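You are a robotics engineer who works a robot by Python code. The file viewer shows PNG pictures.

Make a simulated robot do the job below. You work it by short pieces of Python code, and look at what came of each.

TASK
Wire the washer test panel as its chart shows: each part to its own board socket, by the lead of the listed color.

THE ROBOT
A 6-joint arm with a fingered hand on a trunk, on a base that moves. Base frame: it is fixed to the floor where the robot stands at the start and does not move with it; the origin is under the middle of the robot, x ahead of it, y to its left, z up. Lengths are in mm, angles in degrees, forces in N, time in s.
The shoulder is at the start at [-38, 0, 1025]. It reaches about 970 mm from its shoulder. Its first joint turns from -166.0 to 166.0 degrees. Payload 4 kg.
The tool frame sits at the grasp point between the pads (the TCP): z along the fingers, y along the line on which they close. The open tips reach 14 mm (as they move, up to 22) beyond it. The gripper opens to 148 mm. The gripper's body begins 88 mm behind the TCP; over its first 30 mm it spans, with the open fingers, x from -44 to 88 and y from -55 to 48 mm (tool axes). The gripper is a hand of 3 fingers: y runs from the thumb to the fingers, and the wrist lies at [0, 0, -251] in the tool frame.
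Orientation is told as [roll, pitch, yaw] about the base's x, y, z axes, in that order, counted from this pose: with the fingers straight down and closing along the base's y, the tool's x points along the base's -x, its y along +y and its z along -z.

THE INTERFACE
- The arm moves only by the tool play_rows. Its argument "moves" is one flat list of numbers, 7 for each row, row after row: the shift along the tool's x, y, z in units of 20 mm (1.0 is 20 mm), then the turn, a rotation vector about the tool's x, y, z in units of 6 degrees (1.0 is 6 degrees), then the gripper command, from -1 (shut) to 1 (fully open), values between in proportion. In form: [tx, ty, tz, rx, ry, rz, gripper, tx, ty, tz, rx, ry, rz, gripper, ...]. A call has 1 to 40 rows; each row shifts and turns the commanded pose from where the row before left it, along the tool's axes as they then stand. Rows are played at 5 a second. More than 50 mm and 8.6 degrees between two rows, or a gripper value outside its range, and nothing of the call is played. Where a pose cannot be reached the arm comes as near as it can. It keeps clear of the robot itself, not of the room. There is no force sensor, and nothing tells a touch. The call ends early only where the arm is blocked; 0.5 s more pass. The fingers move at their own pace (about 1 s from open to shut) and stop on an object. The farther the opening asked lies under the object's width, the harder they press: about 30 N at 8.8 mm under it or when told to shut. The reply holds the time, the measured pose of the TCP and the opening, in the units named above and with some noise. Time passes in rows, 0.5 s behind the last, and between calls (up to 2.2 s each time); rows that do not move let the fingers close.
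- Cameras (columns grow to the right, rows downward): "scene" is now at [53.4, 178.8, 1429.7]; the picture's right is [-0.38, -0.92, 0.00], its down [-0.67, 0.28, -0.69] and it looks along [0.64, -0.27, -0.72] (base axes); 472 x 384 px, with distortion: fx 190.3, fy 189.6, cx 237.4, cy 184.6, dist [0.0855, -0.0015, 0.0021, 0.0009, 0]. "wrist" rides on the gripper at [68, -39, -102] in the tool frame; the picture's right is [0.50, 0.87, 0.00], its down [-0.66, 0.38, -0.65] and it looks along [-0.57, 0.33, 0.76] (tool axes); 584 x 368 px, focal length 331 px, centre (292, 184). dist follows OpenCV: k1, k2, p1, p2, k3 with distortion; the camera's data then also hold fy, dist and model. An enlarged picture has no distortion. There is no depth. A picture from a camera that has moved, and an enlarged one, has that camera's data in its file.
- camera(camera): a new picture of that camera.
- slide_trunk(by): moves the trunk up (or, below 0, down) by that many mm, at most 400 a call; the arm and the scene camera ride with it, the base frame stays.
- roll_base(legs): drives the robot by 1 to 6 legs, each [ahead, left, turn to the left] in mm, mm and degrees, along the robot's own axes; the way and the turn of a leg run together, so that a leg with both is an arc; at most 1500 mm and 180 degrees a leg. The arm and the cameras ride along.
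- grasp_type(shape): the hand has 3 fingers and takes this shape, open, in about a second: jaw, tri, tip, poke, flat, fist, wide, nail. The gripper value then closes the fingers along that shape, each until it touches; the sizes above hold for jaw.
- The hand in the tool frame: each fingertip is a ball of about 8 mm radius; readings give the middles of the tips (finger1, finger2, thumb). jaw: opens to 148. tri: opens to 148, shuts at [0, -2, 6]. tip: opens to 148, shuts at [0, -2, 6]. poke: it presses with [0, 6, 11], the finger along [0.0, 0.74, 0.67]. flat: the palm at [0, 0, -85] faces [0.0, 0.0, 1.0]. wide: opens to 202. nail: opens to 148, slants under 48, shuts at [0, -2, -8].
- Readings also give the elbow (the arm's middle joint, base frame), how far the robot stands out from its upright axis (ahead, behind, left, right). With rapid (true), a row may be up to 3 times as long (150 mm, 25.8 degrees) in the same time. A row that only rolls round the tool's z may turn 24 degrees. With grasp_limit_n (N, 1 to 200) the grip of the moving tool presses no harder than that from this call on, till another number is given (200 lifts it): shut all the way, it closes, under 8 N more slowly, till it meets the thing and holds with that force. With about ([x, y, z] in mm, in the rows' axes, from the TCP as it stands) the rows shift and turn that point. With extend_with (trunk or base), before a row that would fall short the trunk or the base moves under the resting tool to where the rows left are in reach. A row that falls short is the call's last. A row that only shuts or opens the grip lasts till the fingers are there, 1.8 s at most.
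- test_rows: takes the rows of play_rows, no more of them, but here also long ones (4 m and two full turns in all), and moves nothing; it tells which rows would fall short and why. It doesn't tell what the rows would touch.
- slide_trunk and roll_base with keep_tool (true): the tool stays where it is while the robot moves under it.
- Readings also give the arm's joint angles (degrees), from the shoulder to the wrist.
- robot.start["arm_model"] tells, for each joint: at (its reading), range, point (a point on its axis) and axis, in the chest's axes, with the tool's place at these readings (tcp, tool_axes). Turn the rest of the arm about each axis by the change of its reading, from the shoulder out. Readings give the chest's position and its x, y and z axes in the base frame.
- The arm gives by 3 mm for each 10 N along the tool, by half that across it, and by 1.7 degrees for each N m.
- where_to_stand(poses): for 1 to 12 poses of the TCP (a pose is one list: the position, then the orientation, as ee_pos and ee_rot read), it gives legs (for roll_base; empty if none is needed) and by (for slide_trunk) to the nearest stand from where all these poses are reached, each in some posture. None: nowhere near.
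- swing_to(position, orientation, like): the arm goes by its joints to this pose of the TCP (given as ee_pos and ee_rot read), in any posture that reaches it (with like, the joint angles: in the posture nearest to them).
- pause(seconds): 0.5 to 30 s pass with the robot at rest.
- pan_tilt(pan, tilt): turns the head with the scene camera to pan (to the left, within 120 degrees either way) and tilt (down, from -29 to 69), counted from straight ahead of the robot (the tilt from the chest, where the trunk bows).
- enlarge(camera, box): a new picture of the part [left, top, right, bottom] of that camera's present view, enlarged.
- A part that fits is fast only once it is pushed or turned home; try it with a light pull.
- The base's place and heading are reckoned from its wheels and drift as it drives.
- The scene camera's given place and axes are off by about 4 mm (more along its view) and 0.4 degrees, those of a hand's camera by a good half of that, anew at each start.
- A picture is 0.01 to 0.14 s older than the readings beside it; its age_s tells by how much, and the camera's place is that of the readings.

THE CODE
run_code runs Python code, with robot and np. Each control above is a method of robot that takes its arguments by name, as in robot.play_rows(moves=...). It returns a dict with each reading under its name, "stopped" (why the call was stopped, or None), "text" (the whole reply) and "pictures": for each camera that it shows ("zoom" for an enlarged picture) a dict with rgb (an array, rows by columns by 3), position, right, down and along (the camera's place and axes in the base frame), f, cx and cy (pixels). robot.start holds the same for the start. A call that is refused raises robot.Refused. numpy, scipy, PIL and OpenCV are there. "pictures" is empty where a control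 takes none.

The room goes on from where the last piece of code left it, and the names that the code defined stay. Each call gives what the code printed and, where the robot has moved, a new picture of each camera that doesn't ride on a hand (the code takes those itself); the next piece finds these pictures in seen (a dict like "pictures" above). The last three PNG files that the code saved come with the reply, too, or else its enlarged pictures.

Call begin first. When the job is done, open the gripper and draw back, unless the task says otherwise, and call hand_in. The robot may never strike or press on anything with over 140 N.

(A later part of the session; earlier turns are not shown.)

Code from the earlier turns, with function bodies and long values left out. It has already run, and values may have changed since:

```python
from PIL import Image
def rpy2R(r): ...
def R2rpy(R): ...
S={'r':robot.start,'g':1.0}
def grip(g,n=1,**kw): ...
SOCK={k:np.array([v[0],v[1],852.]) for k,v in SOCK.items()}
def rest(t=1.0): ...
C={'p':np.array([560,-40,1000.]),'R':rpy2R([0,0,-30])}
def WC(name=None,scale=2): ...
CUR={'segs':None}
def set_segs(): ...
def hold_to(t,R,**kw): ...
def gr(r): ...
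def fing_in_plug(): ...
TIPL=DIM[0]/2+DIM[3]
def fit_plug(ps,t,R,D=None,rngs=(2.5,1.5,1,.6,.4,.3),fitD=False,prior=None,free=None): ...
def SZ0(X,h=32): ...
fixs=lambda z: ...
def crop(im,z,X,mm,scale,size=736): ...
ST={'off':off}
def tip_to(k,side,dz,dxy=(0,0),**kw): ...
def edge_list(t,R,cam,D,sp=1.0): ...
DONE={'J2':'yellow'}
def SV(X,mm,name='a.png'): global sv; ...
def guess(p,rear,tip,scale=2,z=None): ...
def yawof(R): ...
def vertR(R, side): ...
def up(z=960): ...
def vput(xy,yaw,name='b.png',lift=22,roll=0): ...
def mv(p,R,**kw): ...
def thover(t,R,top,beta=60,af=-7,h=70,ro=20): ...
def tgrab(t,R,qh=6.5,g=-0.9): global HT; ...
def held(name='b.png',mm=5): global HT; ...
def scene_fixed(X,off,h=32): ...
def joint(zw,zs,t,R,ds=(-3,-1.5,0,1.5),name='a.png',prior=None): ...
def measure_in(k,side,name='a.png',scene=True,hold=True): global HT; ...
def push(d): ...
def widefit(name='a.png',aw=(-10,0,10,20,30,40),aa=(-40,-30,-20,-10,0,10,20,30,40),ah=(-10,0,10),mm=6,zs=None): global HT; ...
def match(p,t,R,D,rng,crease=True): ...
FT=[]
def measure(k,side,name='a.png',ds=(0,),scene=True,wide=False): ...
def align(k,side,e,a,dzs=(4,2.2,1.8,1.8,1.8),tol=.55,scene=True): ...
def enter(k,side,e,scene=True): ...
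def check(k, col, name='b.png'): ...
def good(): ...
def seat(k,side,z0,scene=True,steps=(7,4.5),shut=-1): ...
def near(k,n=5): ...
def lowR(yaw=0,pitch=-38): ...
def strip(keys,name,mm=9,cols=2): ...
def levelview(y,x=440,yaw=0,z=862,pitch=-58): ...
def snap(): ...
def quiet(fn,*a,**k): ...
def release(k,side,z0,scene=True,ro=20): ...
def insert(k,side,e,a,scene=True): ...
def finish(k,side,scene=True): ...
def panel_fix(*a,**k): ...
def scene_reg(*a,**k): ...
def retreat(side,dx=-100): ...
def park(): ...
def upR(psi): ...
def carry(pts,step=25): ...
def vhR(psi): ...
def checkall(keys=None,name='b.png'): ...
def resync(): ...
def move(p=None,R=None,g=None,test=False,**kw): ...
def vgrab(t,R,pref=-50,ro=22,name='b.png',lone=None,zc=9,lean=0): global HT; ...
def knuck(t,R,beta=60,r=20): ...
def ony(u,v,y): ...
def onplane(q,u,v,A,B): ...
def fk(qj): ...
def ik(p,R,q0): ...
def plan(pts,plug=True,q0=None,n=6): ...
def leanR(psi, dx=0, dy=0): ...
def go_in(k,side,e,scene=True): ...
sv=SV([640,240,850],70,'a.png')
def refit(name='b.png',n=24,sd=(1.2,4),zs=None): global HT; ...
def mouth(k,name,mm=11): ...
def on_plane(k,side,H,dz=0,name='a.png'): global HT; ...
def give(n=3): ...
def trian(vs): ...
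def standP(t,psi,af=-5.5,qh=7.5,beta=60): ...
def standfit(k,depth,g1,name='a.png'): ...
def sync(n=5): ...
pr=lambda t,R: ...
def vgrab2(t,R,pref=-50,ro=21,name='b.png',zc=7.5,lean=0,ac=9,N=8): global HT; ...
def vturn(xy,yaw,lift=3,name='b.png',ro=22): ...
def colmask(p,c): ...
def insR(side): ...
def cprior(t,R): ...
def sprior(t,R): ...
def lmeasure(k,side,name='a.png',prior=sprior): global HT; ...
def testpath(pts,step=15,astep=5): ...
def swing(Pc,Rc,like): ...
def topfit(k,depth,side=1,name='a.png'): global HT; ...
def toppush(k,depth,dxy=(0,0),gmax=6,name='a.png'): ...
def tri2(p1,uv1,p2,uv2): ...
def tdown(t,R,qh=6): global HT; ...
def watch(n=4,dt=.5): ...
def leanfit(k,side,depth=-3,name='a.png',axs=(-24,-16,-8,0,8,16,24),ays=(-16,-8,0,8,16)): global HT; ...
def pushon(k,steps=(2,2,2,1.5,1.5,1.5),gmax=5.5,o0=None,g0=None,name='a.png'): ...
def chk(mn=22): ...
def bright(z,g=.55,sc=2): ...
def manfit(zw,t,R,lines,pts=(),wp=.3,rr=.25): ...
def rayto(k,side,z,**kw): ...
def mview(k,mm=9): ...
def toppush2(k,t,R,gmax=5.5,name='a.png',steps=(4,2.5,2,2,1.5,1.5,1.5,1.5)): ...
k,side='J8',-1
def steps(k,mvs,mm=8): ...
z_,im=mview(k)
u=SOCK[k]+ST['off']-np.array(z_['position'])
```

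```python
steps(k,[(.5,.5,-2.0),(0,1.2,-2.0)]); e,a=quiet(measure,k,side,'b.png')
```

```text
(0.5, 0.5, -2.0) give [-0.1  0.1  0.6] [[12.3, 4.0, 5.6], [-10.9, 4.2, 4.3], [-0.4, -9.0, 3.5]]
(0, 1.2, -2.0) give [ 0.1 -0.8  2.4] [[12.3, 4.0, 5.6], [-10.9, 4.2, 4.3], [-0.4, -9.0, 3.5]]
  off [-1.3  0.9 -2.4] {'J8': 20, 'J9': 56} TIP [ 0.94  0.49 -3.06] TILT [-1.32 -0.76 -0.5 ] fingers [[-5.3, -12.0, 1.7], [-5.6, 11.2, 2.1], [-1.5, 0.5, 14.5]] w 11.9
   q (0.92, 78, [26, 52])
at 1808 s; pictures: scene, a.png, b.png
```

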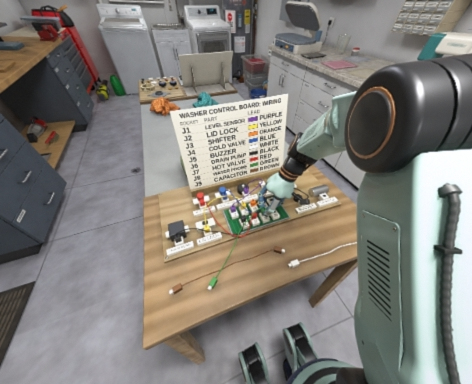

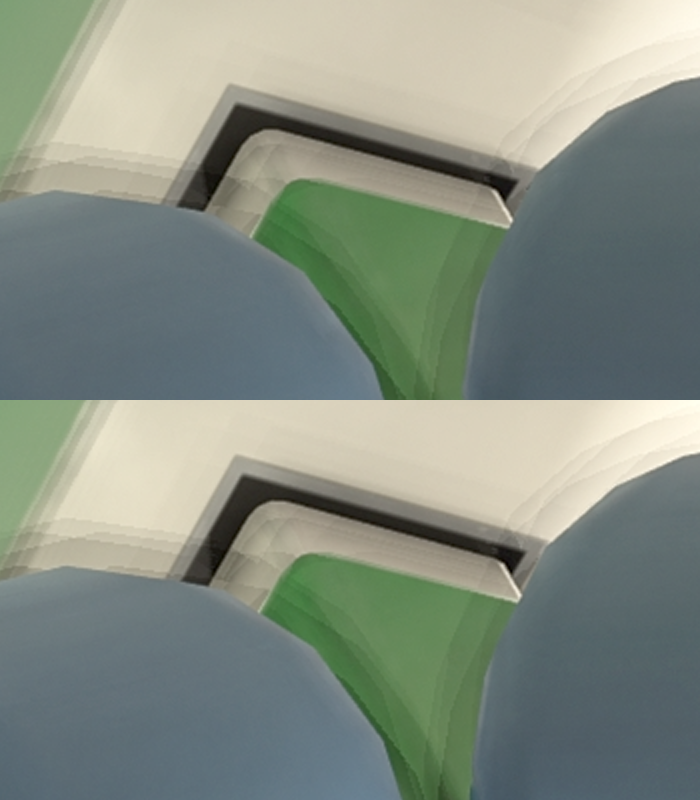

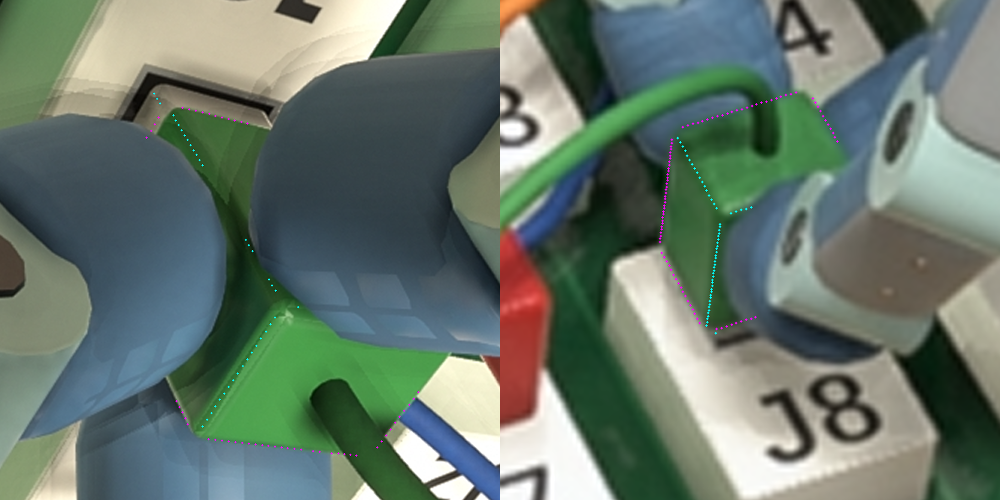

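```python
grip(-0.91,grasp_limit_n=15); rest(.5)
steps(k,[(-.4,.3,-1.5),(0,.8,-1.5)]); e,a=quiet(measure,k,side,'b.png')
```

```text
(-0.4, 0.3, -1.5) give [ 0.8 -0.4  2.7] [[12.3, 4.0, 5.6], [-10.9, 4.2, 4.3], [0.1, -7.7, 2.1]]
(0, 0.8, -1.5) give [ 0.8 -0.7  2.1] [[11.6, 3.3, 5.2], [-10.9, 4.2, 4.3], [-0.3, -6.7, 2.2]]
  off [-1.7  1.1 -2.4] {'J9': 55} TIP [ 1.4  -0.23 -4.5 ] TILT [-6.71 -2.25 -0.04] fingers [[-4.0, -11.1, 3.0], [-3.6, 11.4, 2.9], [-0.9, 0.5, 13.3]] w 13.0
   q (0.82, 69, [24, 45])
at 1812 s; pictures: scene, a.png, b.png
```

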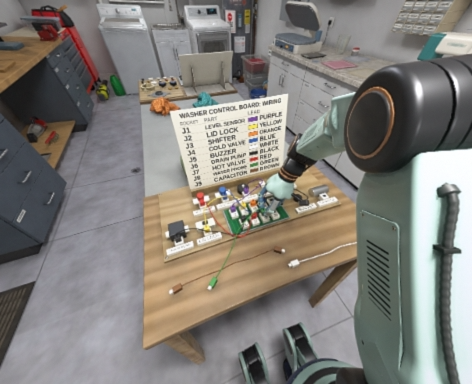

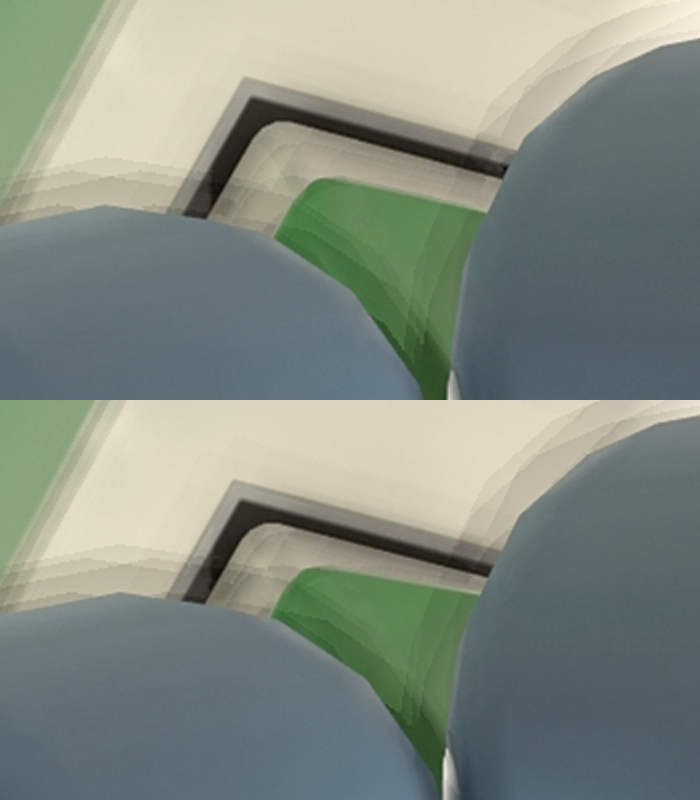

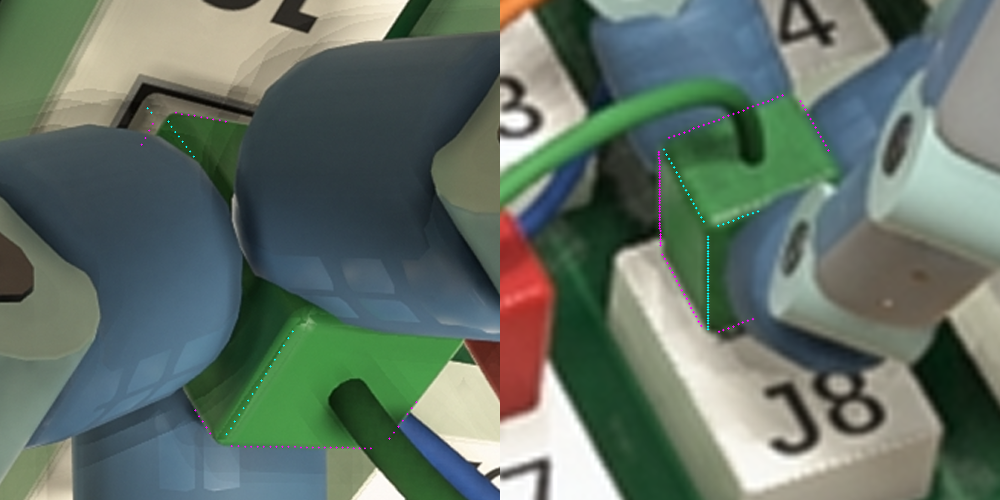

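```python
move(C['p']+[.3,-2.2,0],n=2,grasp_limit_n=7); rest(.5); e,a=quiet(measure,k,side,'b.png')
move(C['p']+[0,-1,1.6],n=2); grip(gr(17),grasp_limit_n=200); grip(gr(21)); rest(.5); print(S['r']['fingertips'],give(2)-ST['g0'])
set_segs(); CUR['plug']=(SOCK[k]+[0,0,TIPL-4],insR(-1)); ST['off']=panel_fix(near(k,8),np.array([-1.3,0,0]),ref=k)
t,R=leanfit(k,-1,depth=-4,axs=(-10,-5,0,5),ays=(-5,0,5))
```

```text
off [-1.7  0.3 -2.2] {'J9': 56} TIP [-0.26 -0.18 -4.82] TILT [-3.73  1.55 -0.17] fingers [[-3.8, -11.0, 3.0], [-4.6, 12.0, 2.9], [-0.6, -0.1, 15.8]] w 11.6
   q (0.81, 71, [26, 45])
[[18.2, 10.2, 5.3], [-18.1, 11.2, 6.0], [-0.1, -20.8, 6.5]] [-1.1 -0.6  0.1]
  off [-0.9  0.  -0.2] {'J8': 26, 'J9': 29} tip [ 0.51  1.45 -5.6 ] tilt [-2.64  0.5   0.42] (0.79, 54, [54]) centre [ 0.69  2.42 15.48]
at 1818 s; pictures: scene, b.png, a.png
```

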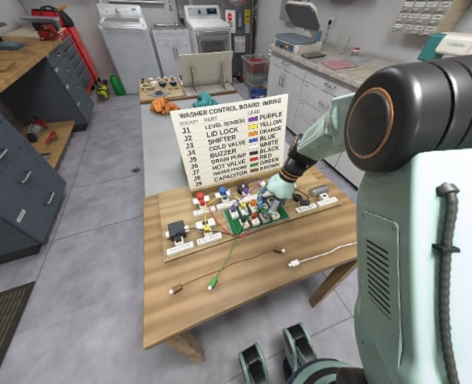

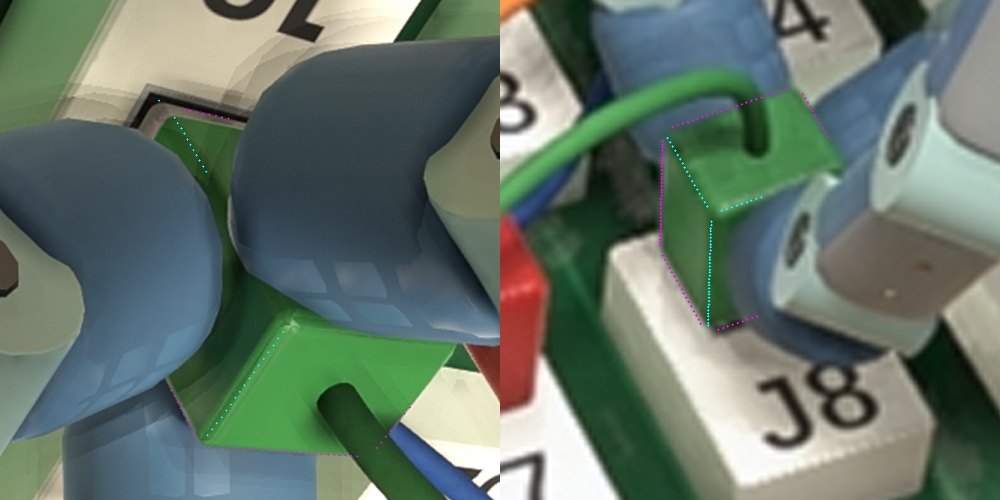

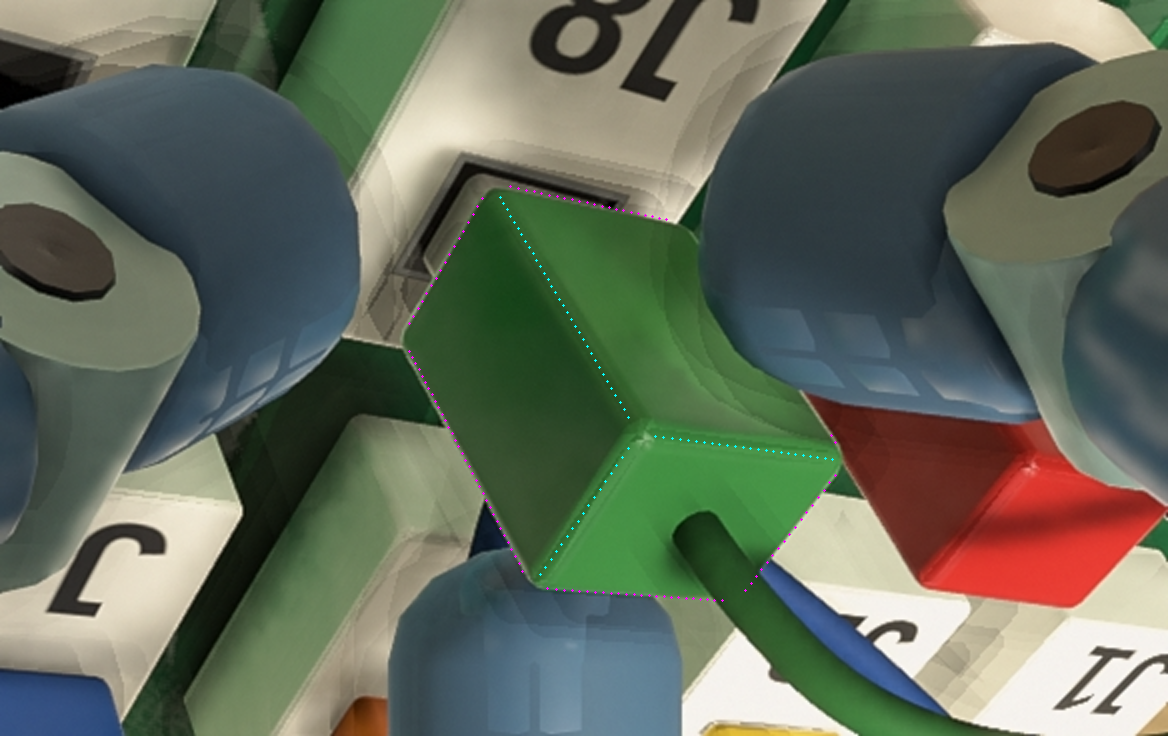

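```python
move(C['p']+[0,-2,13],step=5); move(C['p']+[0,0,12],step=7)
top=SOCK[k][2]+TIPL+12.05-5
Rv=rpy2R([0,0,0]); mv([SOCK[k][0],SOCK[k][1],top+28],Rv,step=6,astep=4); rest(.5)
set_segs(); CUR['plug']=(SOCK[k]+[0,0,TIPL-5],insR(-1)); ST['off']=panel_fix([j for j in near(k,9) if j!=k],np.zeros(3),ref=k)
t,R=leanfit(k,-1,depth=-5,axs=(-8,0,8),ays=(-8,0,8)); WC('b.png')
```

```text
off [-1.7  0.8  0.1] {'J9': 56, 'J5': 17} tip [-0.17  0.09 -5.7 ] tilt [-3.9   1.05 -0.91] (0.83, 62, [62]) centre [ 0.23  1.52 15.35]
at 1822 s; pictures: scene, a.png, b.png
```

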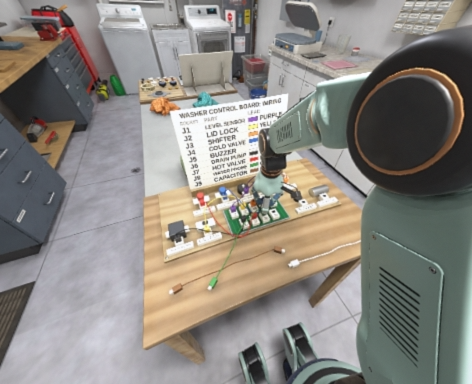

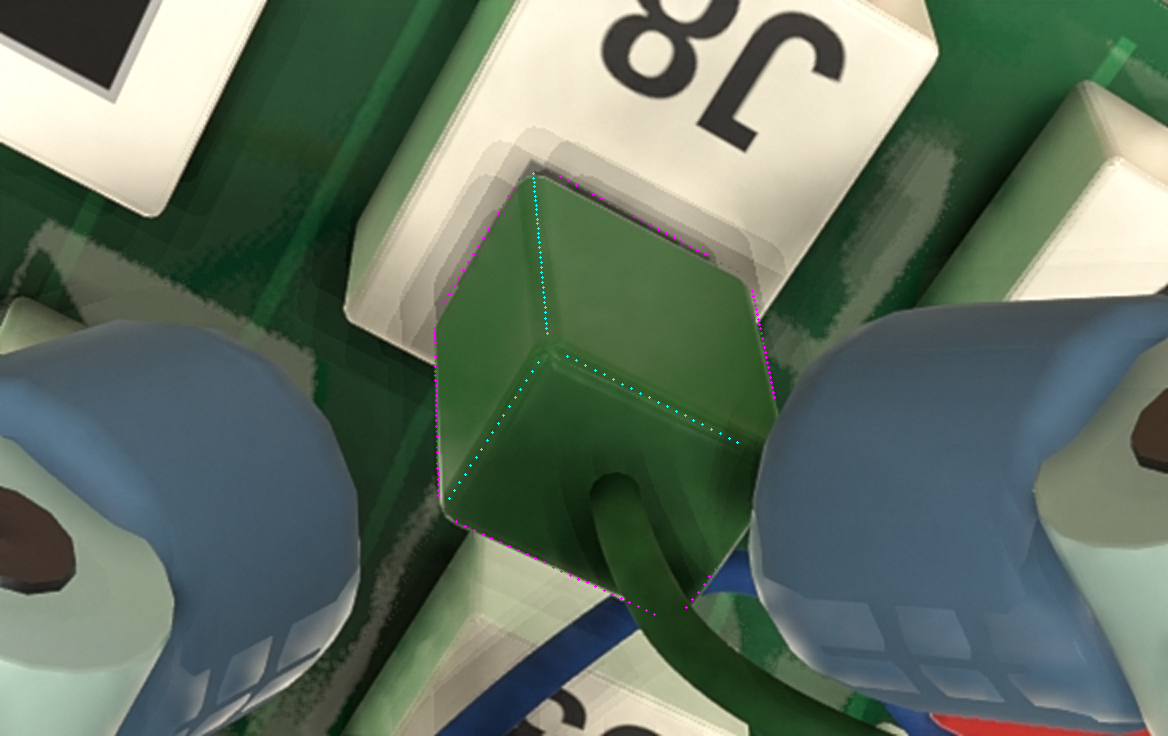

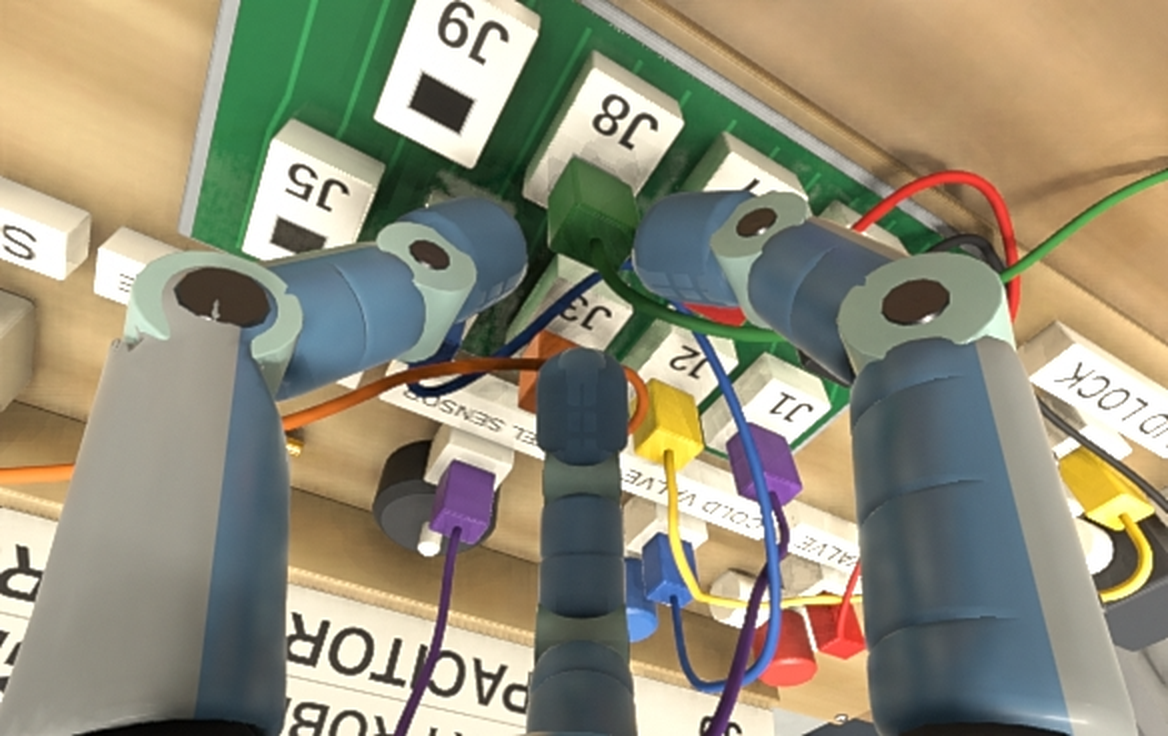

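```python
def toppush3(k,t,R,gmax=5.8,name='a.png',steps=(2.5,2.5,2,2,1.5,1.5,1.5,1.5,1.5),N=4):
    tp=t-R[:,0]*12.05; X=SOCK[k]+ST['off']; tipxy=(t+R[:,0]*TIPL)[:2]; dxy=tipxy-tp[:2]
    move([tp[0],tp[1],tp[2]+17.5],step=5); grip(-1,grasp_limit_n=N); rest(.5); g0=give(3); ims=[mouth(k,0,20)]; print(S['r']['fingertips']); last=None; nstop=0
    for i,d in enumerate(steps):
        sh=dxy/2 if i in (1,2) else [0,0]
        move(C['p']+[sh[0],sh[1],-d],n=2); gv=(give(2)-g0); dep=C['p'][2]+gv[2]-16.3-X[2]-33.15
        print('cmd %.1f give %s depth~%.1f'%(C['p'][2],gv.round(1),dep)); ims.append(mouth(k,0,20))
        if gv[2]>gmax+(2 if dep>-8 else 0): break
    ims=[ims[0]]+ims[-3:]; ims+= [ims[0]*0]*(4-len(ims)); Image.fromarray(np.vstack([np.hstack(ims[:2]),np.hstack(ims[2:])])).save(name)
    move(C['p']+[0,0,gv[2]],n=3); grip(gr(21),grasp_limit_n=200); rest(.5); f=np.array(S['r']['fingertips']); print(f.tolist())
    if np.linalg.norm(f[:,:2],axis=1).min()<17: raise RuntimeError('finger not open')
    move(C['p']+[0,0,10],n=3); rest(.5)
toppush3(k,t,R)
t,R=leanfit(k,-1,depth=-9.3,name='b.png',axs=(0,),ays=(-2,0,2))
```

```text
[[7.4, 4.9, 8.8], [-7.0, 3.5, 6.9], [-0.7, -6.9, 8.5]]
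cmd 897.3 give [0.6 0.9 0.9] depth~-6.2
cmd 894.8 give [-1.   1.6  1.8] depth~-7.8
cmd 892.8 give [-2.   1.2  3.6] depth~-8.0
cmd 890.8 give [-2.1  0.8  5.4] depth~-8.2
cmd 889.3 give [-1.6  1.   6.7] depth~-8.4
[[18.3, 10.0, 5.7], [-18.7, 10.8, 6.6], [-0.6, -21.6, 6.2]]
tip [ 1.08 -0.77 -7.02] tilt [-10.42  -1.75  -0.25] (0.92, 66, [66]) centre [ 0.44  3.05 13.72]
at 1839 s; pictures: scene, a.png, b.png
```

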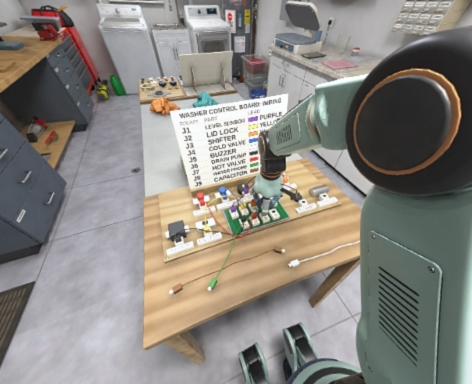

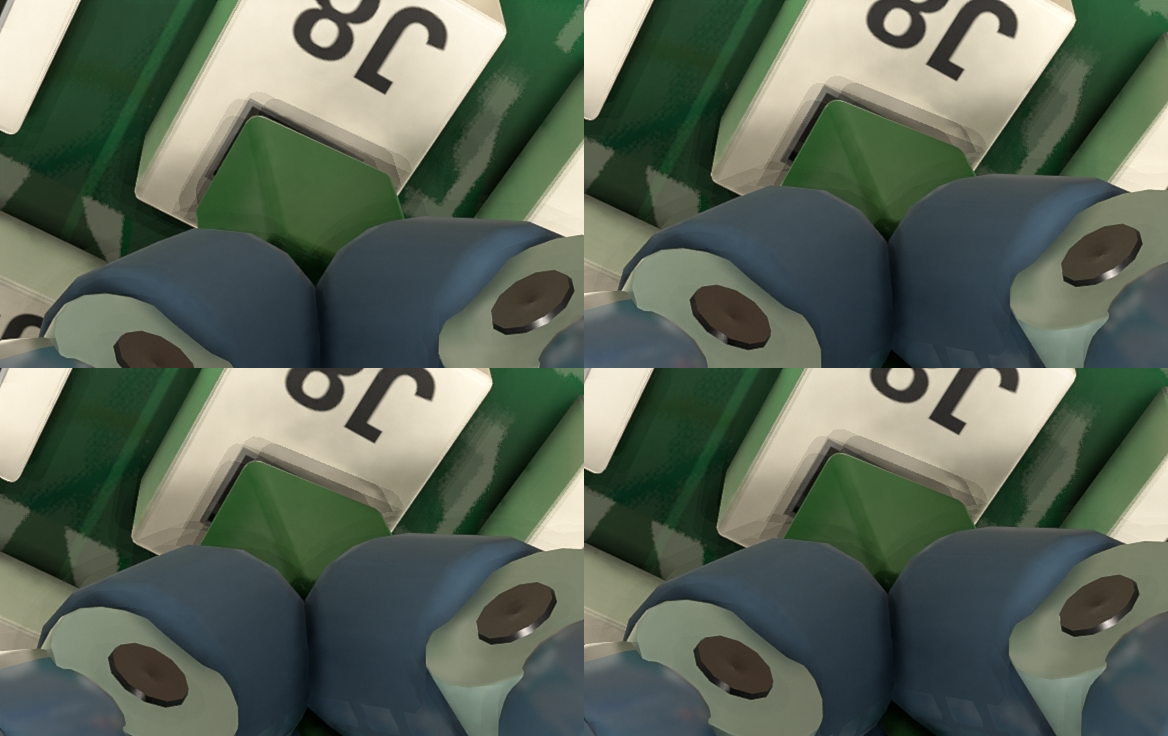

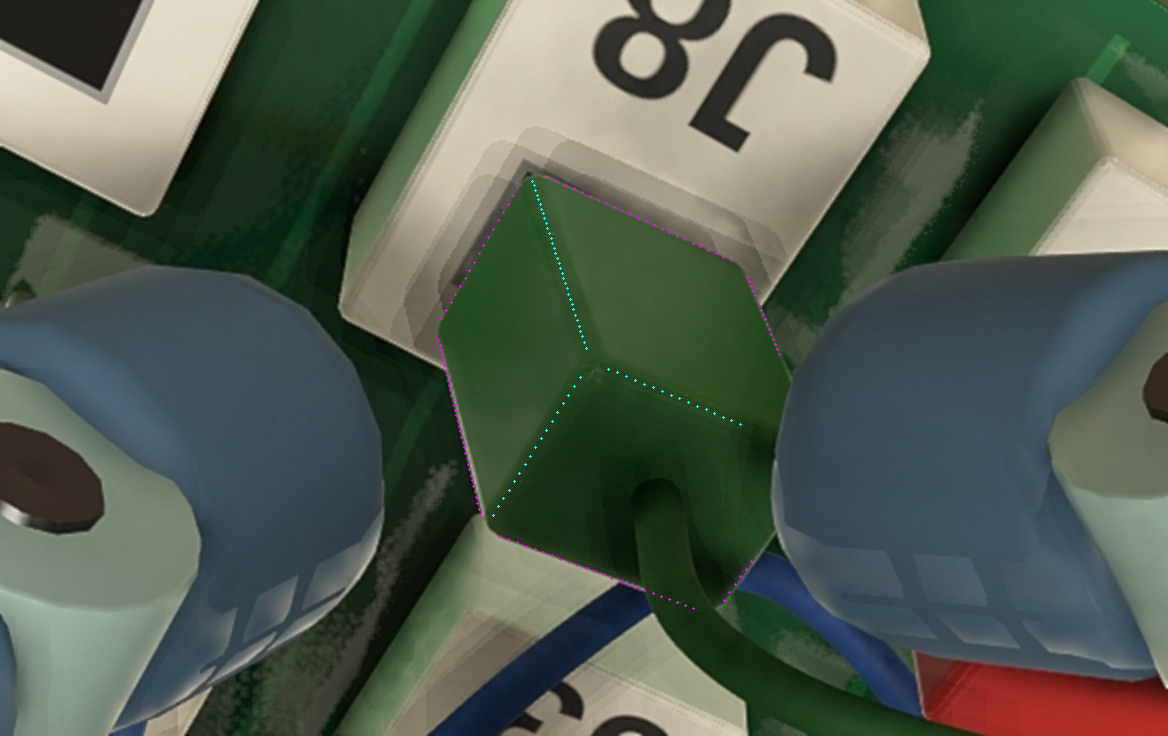

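```python
tp=t-R[:,0]*12.05; X=SOCK[k]+ST['off']; print(tp-X)
move([tp[0],tp[1]-1.5,tp[2]+18],step=5); grip(-1,grasp_limit_n=4); rest(.5); g0=give(3); ims=[mouth(k,0,20)]; print(S['r']['fingertips'])
for d in [(0,-1,-2.5),(0,-3,-.7),(0,-2.5,-.7)]:
    move(C['p']+np.array(d),n=3); print(give(2)-g0,C['p']-X); ims.append(mouth(k,0,20))
Image.fromarray(np.vstack([np.hstack(ims[:2]),np.hstack(ims[2:])])).save('a.png')
SV(SOCK[k]+[0,0,15],40,'b.png')
```

```text
[ 0.08  5.23 25.57]
[[6.3, 3.0, 6.8], [-7.4, 4.3, 8.0], [-0.6, -7.7, 7.8]]
[-1.7 -0.9  2.7] [ 0.08  2.73 41.07]
[ 0.  -0.8  1.8] [ 0.08 -0.27 40.37]
[-0.2 -1.1  2.6] [ 0.08 -2.77 39.67]
at 1849 s; pictures: scene, a.png, b.png
```

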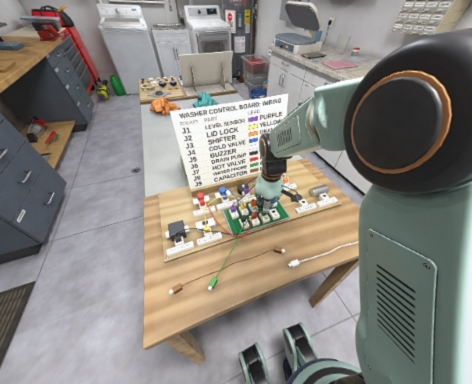

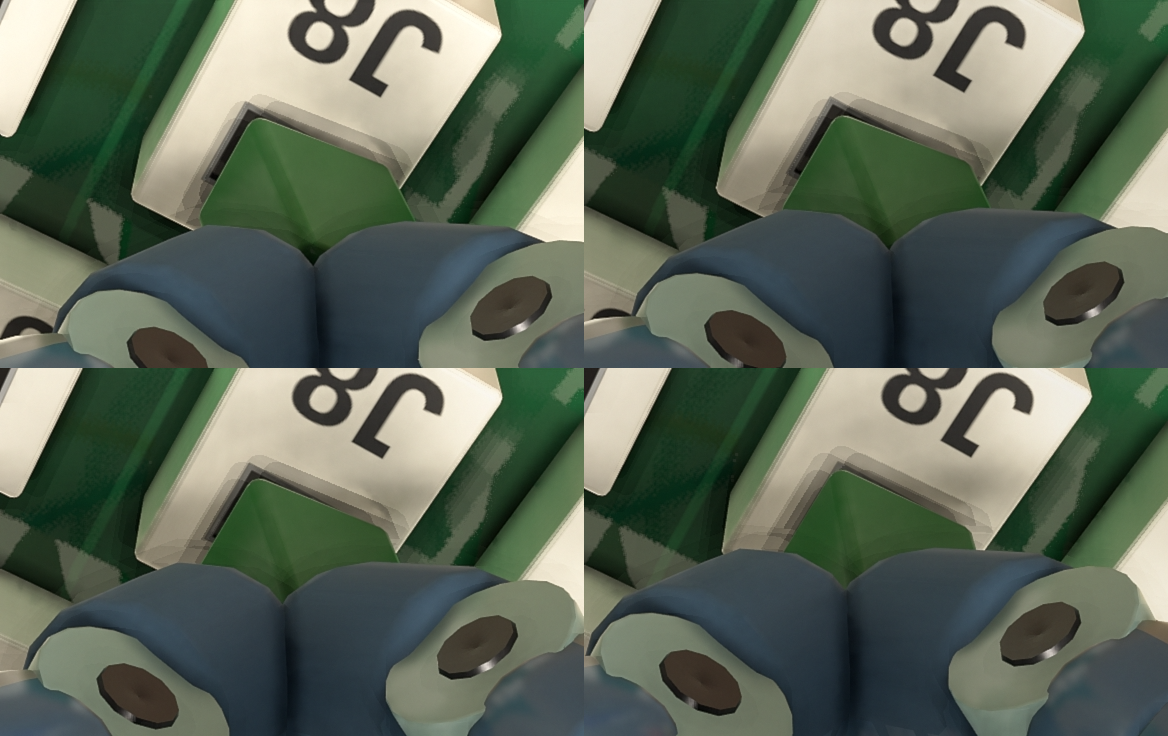

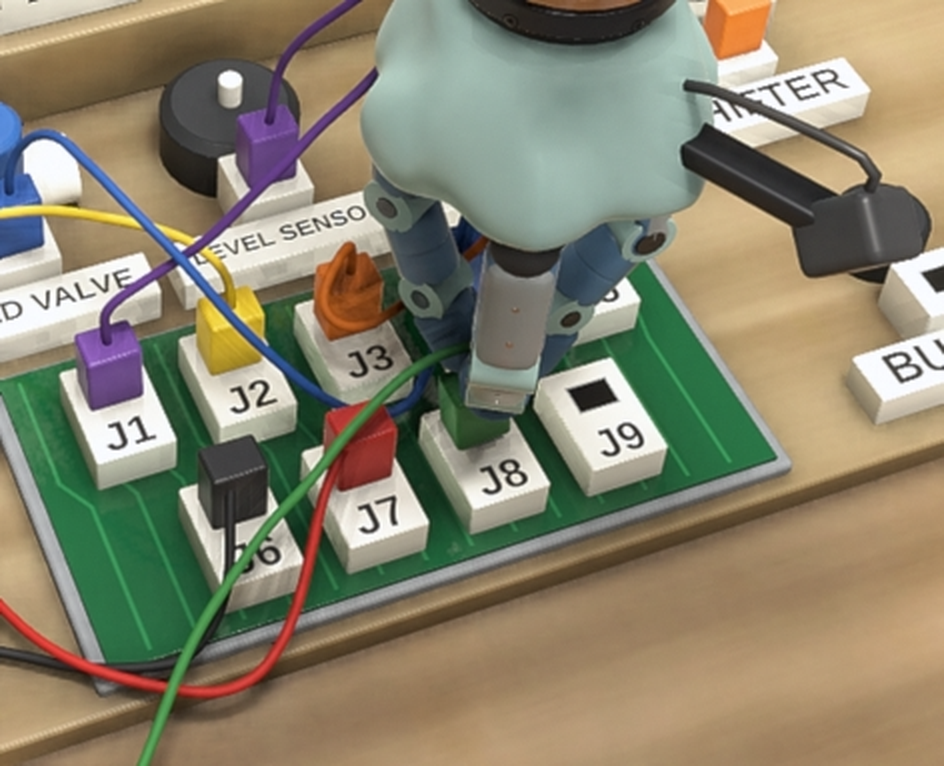

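```python
ims=[ims[-1]]
for d in [(0,-1.7,-.5),(0,-1.5,-.7),(0,0,-1.5)]:
    move(C['p']+np.array(d),n=3); print(give(2)-g0,C['p']-X); ims.append(mouth(k,0,20))
Image.fromarray(np.vstack([np.hstack(ims[:2]),np.hstack(ims[2:])])).save('a.png')
SV(SOCK[k]+[0,0,15],40,'b.png')
```

```text
[-0.3 -2.1  1.5] [ 0.08 -4.47 39.17]
[ 0.6 -1.9  2. ] [ 0.08 -5.97 38.47]
[-0.4 -1.7  2.3] [ 0.08 -5.97 36.97]
at 1855 s; pictures: scene, a.png, b.png
```

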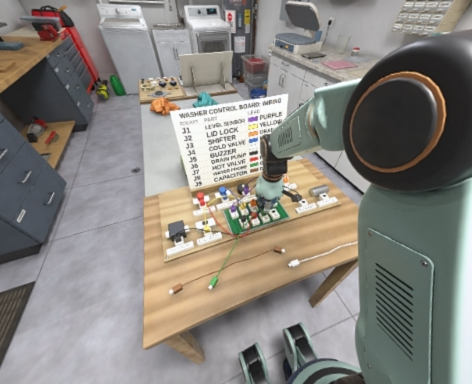

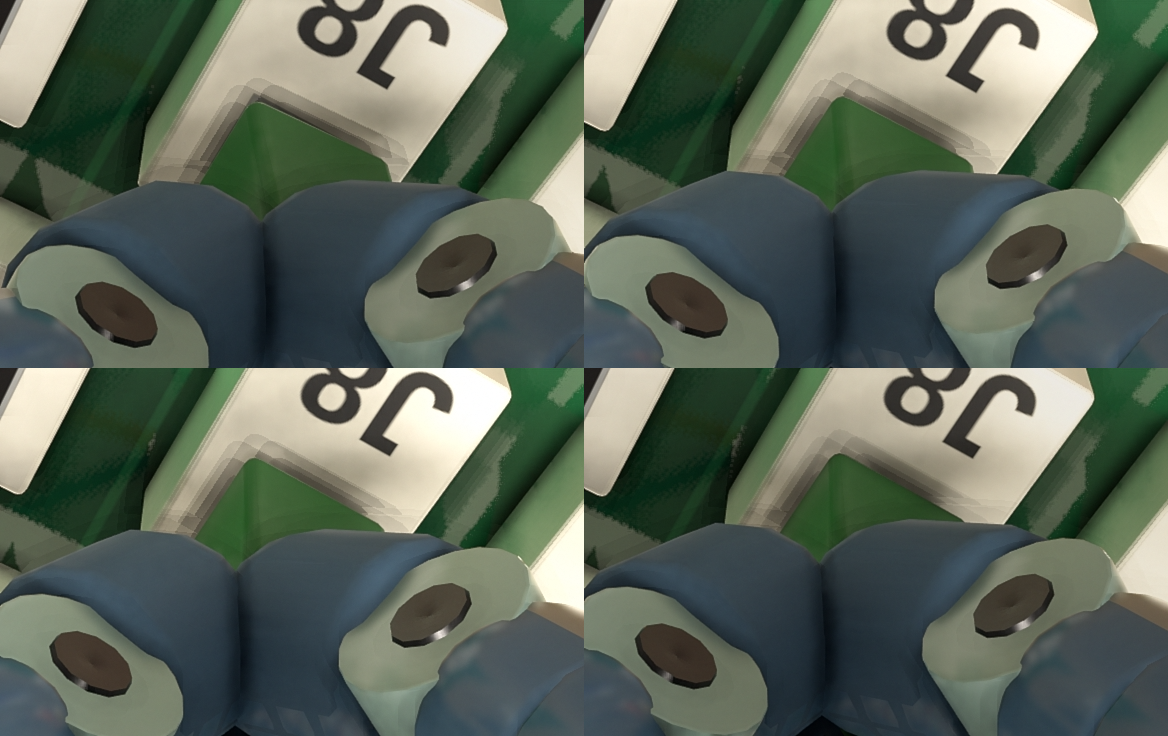

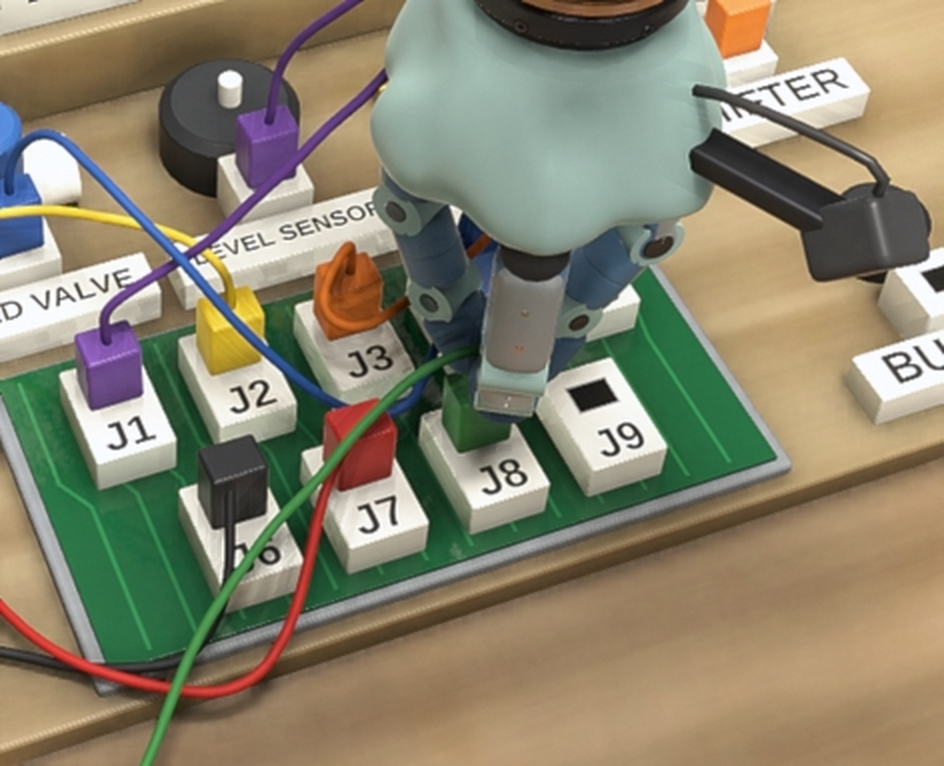

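```python
for d in [(0,1,-1.5),(0,.5,-1.5)]:
    move(C['p']+np.array(d),n=3); gv=give(2)-g0; print(gv,C['p']-X)
move(C['p']+[0,0,gv[2]],n=3); grip(gr(21),grasp_limit_n=200); rest(.5); print(S['r']['fingertips'])
move(C['p']+[0,4,10],n=3); rest(.5)
set_segs(); CUR['plug']=(SOCK[k]+[0,0,TIPL-9],insR(-1)); ST['off']=panel_fix([j for j in near(k,9) if j!=k],ST['off'],ref=k)
t,R=leanfit(k,-1,depth=-9.3,name='b.png',axs=(-4,0,4),ays=(-2,0,2))
```

```text
[-0.4 -2.4  3.4] [ 0.08 -4.97 35.47]
[ 0.5 -3.   5.5] [ 0.08 -4.47 33.97]
[[18.0, 10.8, 6.1], [-18.1, 11.1, 6.9], [0.2, -21.0, 6.0]]
  off [-1.4  0.5  0.9] {'J9': 56} tip [  0.38   0.42 -10.  ] tilt [ 0.78  0.54 -1.66] (0.85, 46, [46]) centre [ 0.58  0.13 11.09]
at 1863 s; pictures: scene, b.png
```

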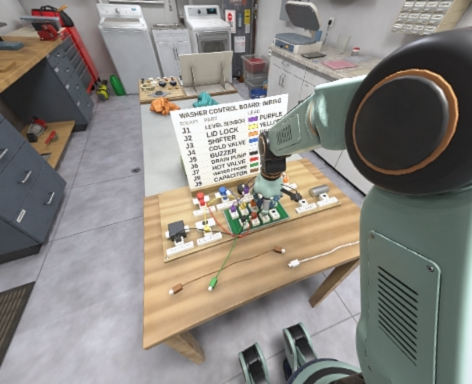

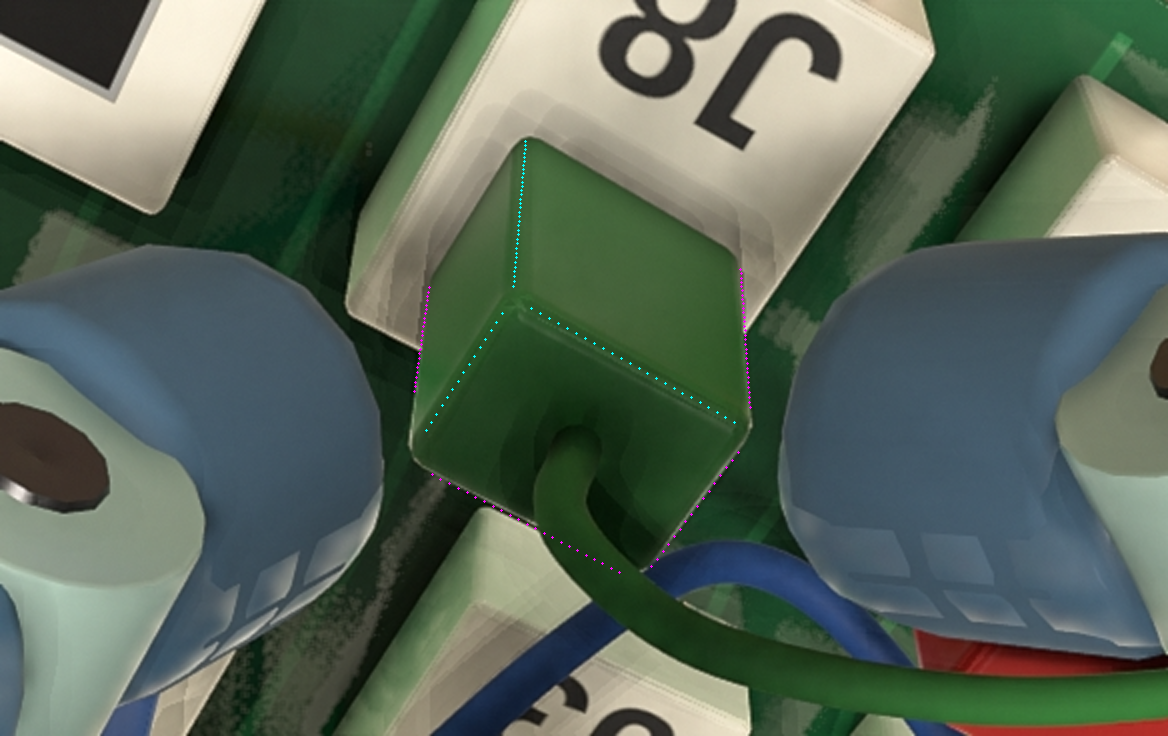

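```python
DONE['J8']='green'
move(C['p']+[0,-4,35],step=10); move(C['p']+[-60,-20,50],step=20); park(); SV([540,100,850],190,'a.png')
```

```text
at 1868 s; pictures: scene, a.png
```

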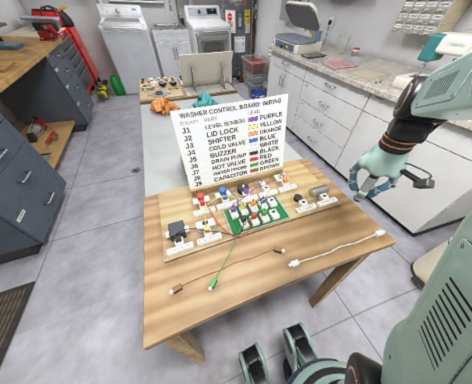

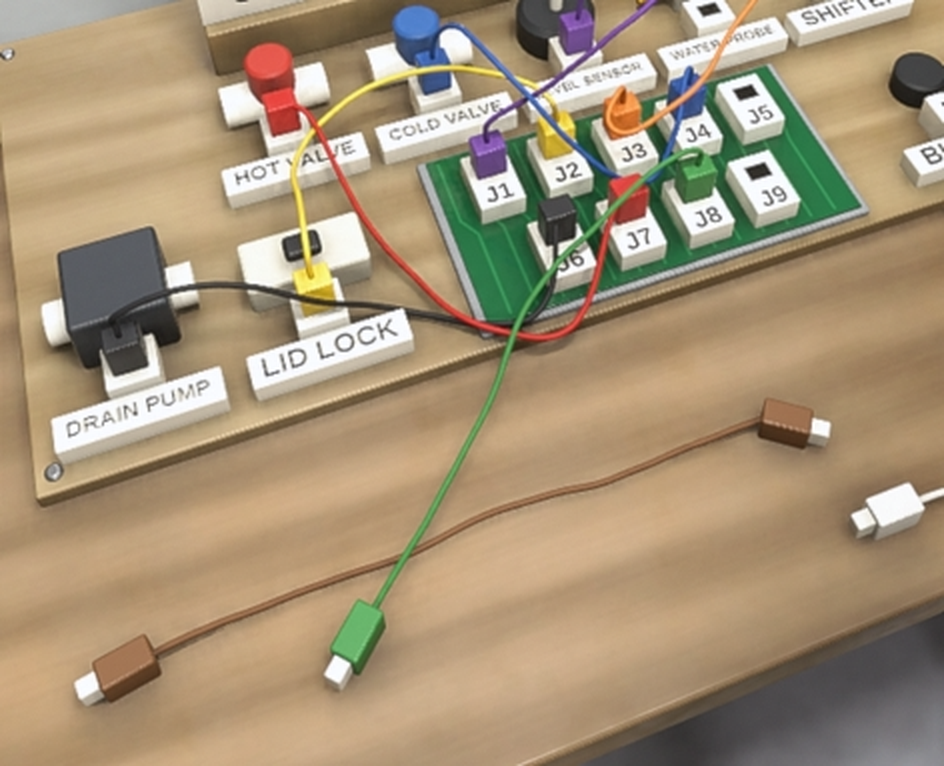

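```python
t,R=guess(sv,(372,610),(335,680)); ST['off']=np.zeros(3)
mv([500,100,980],[0,0,-60],g=gr(26))
t,R=vgrab(t,R,pref=-45)
print(fing_in_plug(),S['r']['gripper_width'],R2rpy(C['R']))
t,R=vturn([521,200],86,lift=14); knuck(t,R,58)
```

```text
[465.48 178.55 828.2 ] 134.5 31.9
plug [466.15 178.67 828.42] [  0.16  -0.45 133.04] (0.95, 96, [96])
plug [464.85 179.39 830.29] [ -0.19  -0.51 133.36] (0.79, 73, [73])
in hand [ 4.76 -1.85  6.68] a [ 0.95 -0.31  0.02] h [ 0.01 -0.05 -1.  ] (0.93, 76, [76]) [[11.2, 8.9, 5.2], [-10.1, 7.7, 4.7], [-0.7, -13.9, 7.1]]
[ -2.65   1.24 151.14]
[[2.7, -12.3, 1.0], [-17.1, -4.5, 1.4], [-1.4, 13.2, 0.2]] 11.3 [  0.     0.   -46.96]
plug [518.91 204.47 828.1 ] [ 0.32 -0.41 81.97] (0.77, 78, [78])
[[535.0, 194.0, 825.0], [542.0, 174.0, 830.0], [556.0, 142.0, 836.0], [540.0, 105.0, 868.0]]
[[501.0, 199.0, 825.0], [488.0, 182.0, 830.0], [466.0, 155.0, 836.0], [471.0, 115.0, 868.0]]
at 1887 s; pictures: scene, b.png
```

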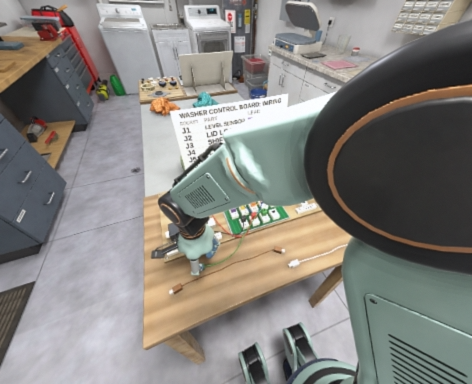

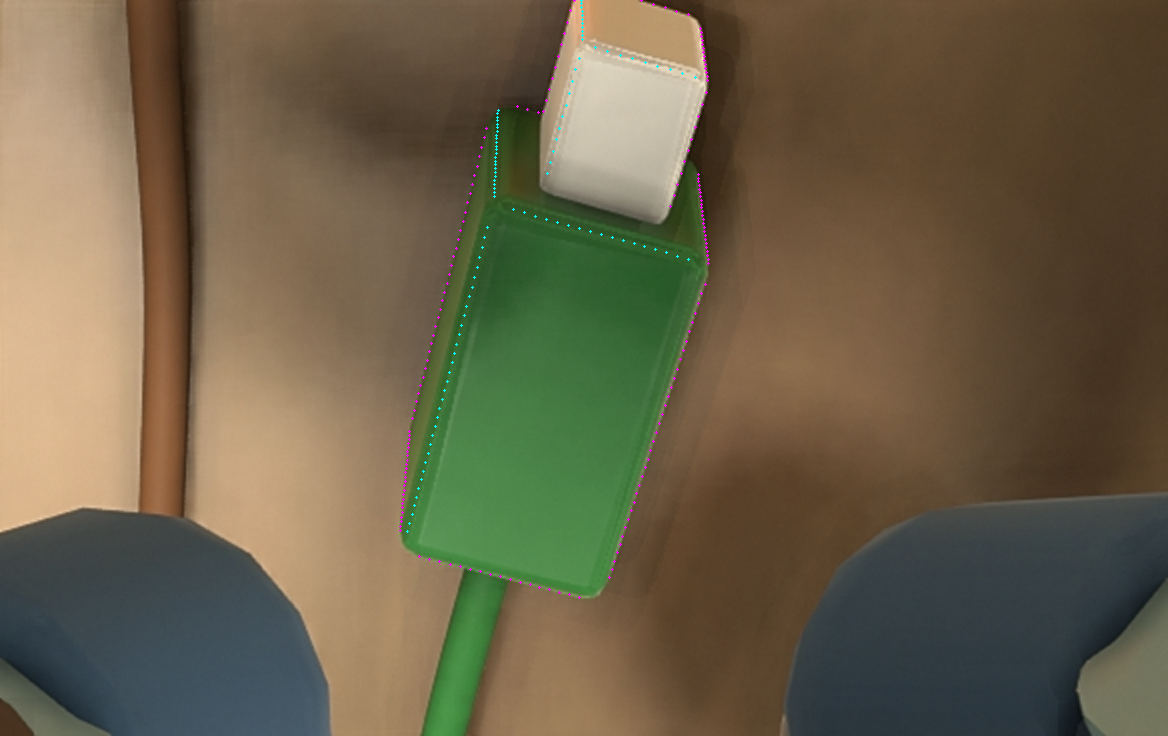

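```python
up(960); FT.clear(); ST['off']=np.zeros(3)
mv([500,140,960],[0,0,-140],g=gr(24))
t,R=thover(t,R,'thumb',beta=58)
t,R=tdown(t,R,6)
f=np.array(fing_in_plug())
if abs(f[:2,1].mean())<2.2 and f[:2,2].max()<4:
    grip(-0.91,grasp_limit_n=7); watch(2); move(C['p']+[0,0,7],step=3); watch(1); held('b.png')
```

```text
plug [517.1  204.25 828.15] [ 0.62 -0.44 81.72] (0.93, 52, [52])
plug [517.63 205.31 829.07] [ 0.36 -0.58 81.36] (0.95, 81, [81])
plug [518.05 207.17 827.48] [ 0.59 -0.64 81.37] (0.93, 69, [69])
open [[-8.9, -16.3, 0.0], [-9.7, 17.4, 1.3], [6.0, 0.6, 24.4]] [[16.4, 8.6, 6.5], [-17.2, 7.7, 4.9], [-0.2, -20.1, 5.8]]
9.7 [[12.4, 4.7, 5.7], [-12.9, 5.3, 5.8], [-0.7, -10.9, 4.7]]
9.7 [[12.4, 4.7, 5.7], [-12.9, 5.3, 5.8], [-0.7, -10.9, 4.7]]
9.2 [[12.4, 4.7, 5.7], [-12.9, 5.3, 5.8], [-0.2, -10.3, 5.3]]
held [-1.33  2.63 12.97] lean 28.2 [[-7.9, -13.4, 1.5], [-7.1, 11.8, 1.1], [-0.7, -1.2, 15.0]] 9.2
at 1900 s; pictures: scene, a.png, b.png
```

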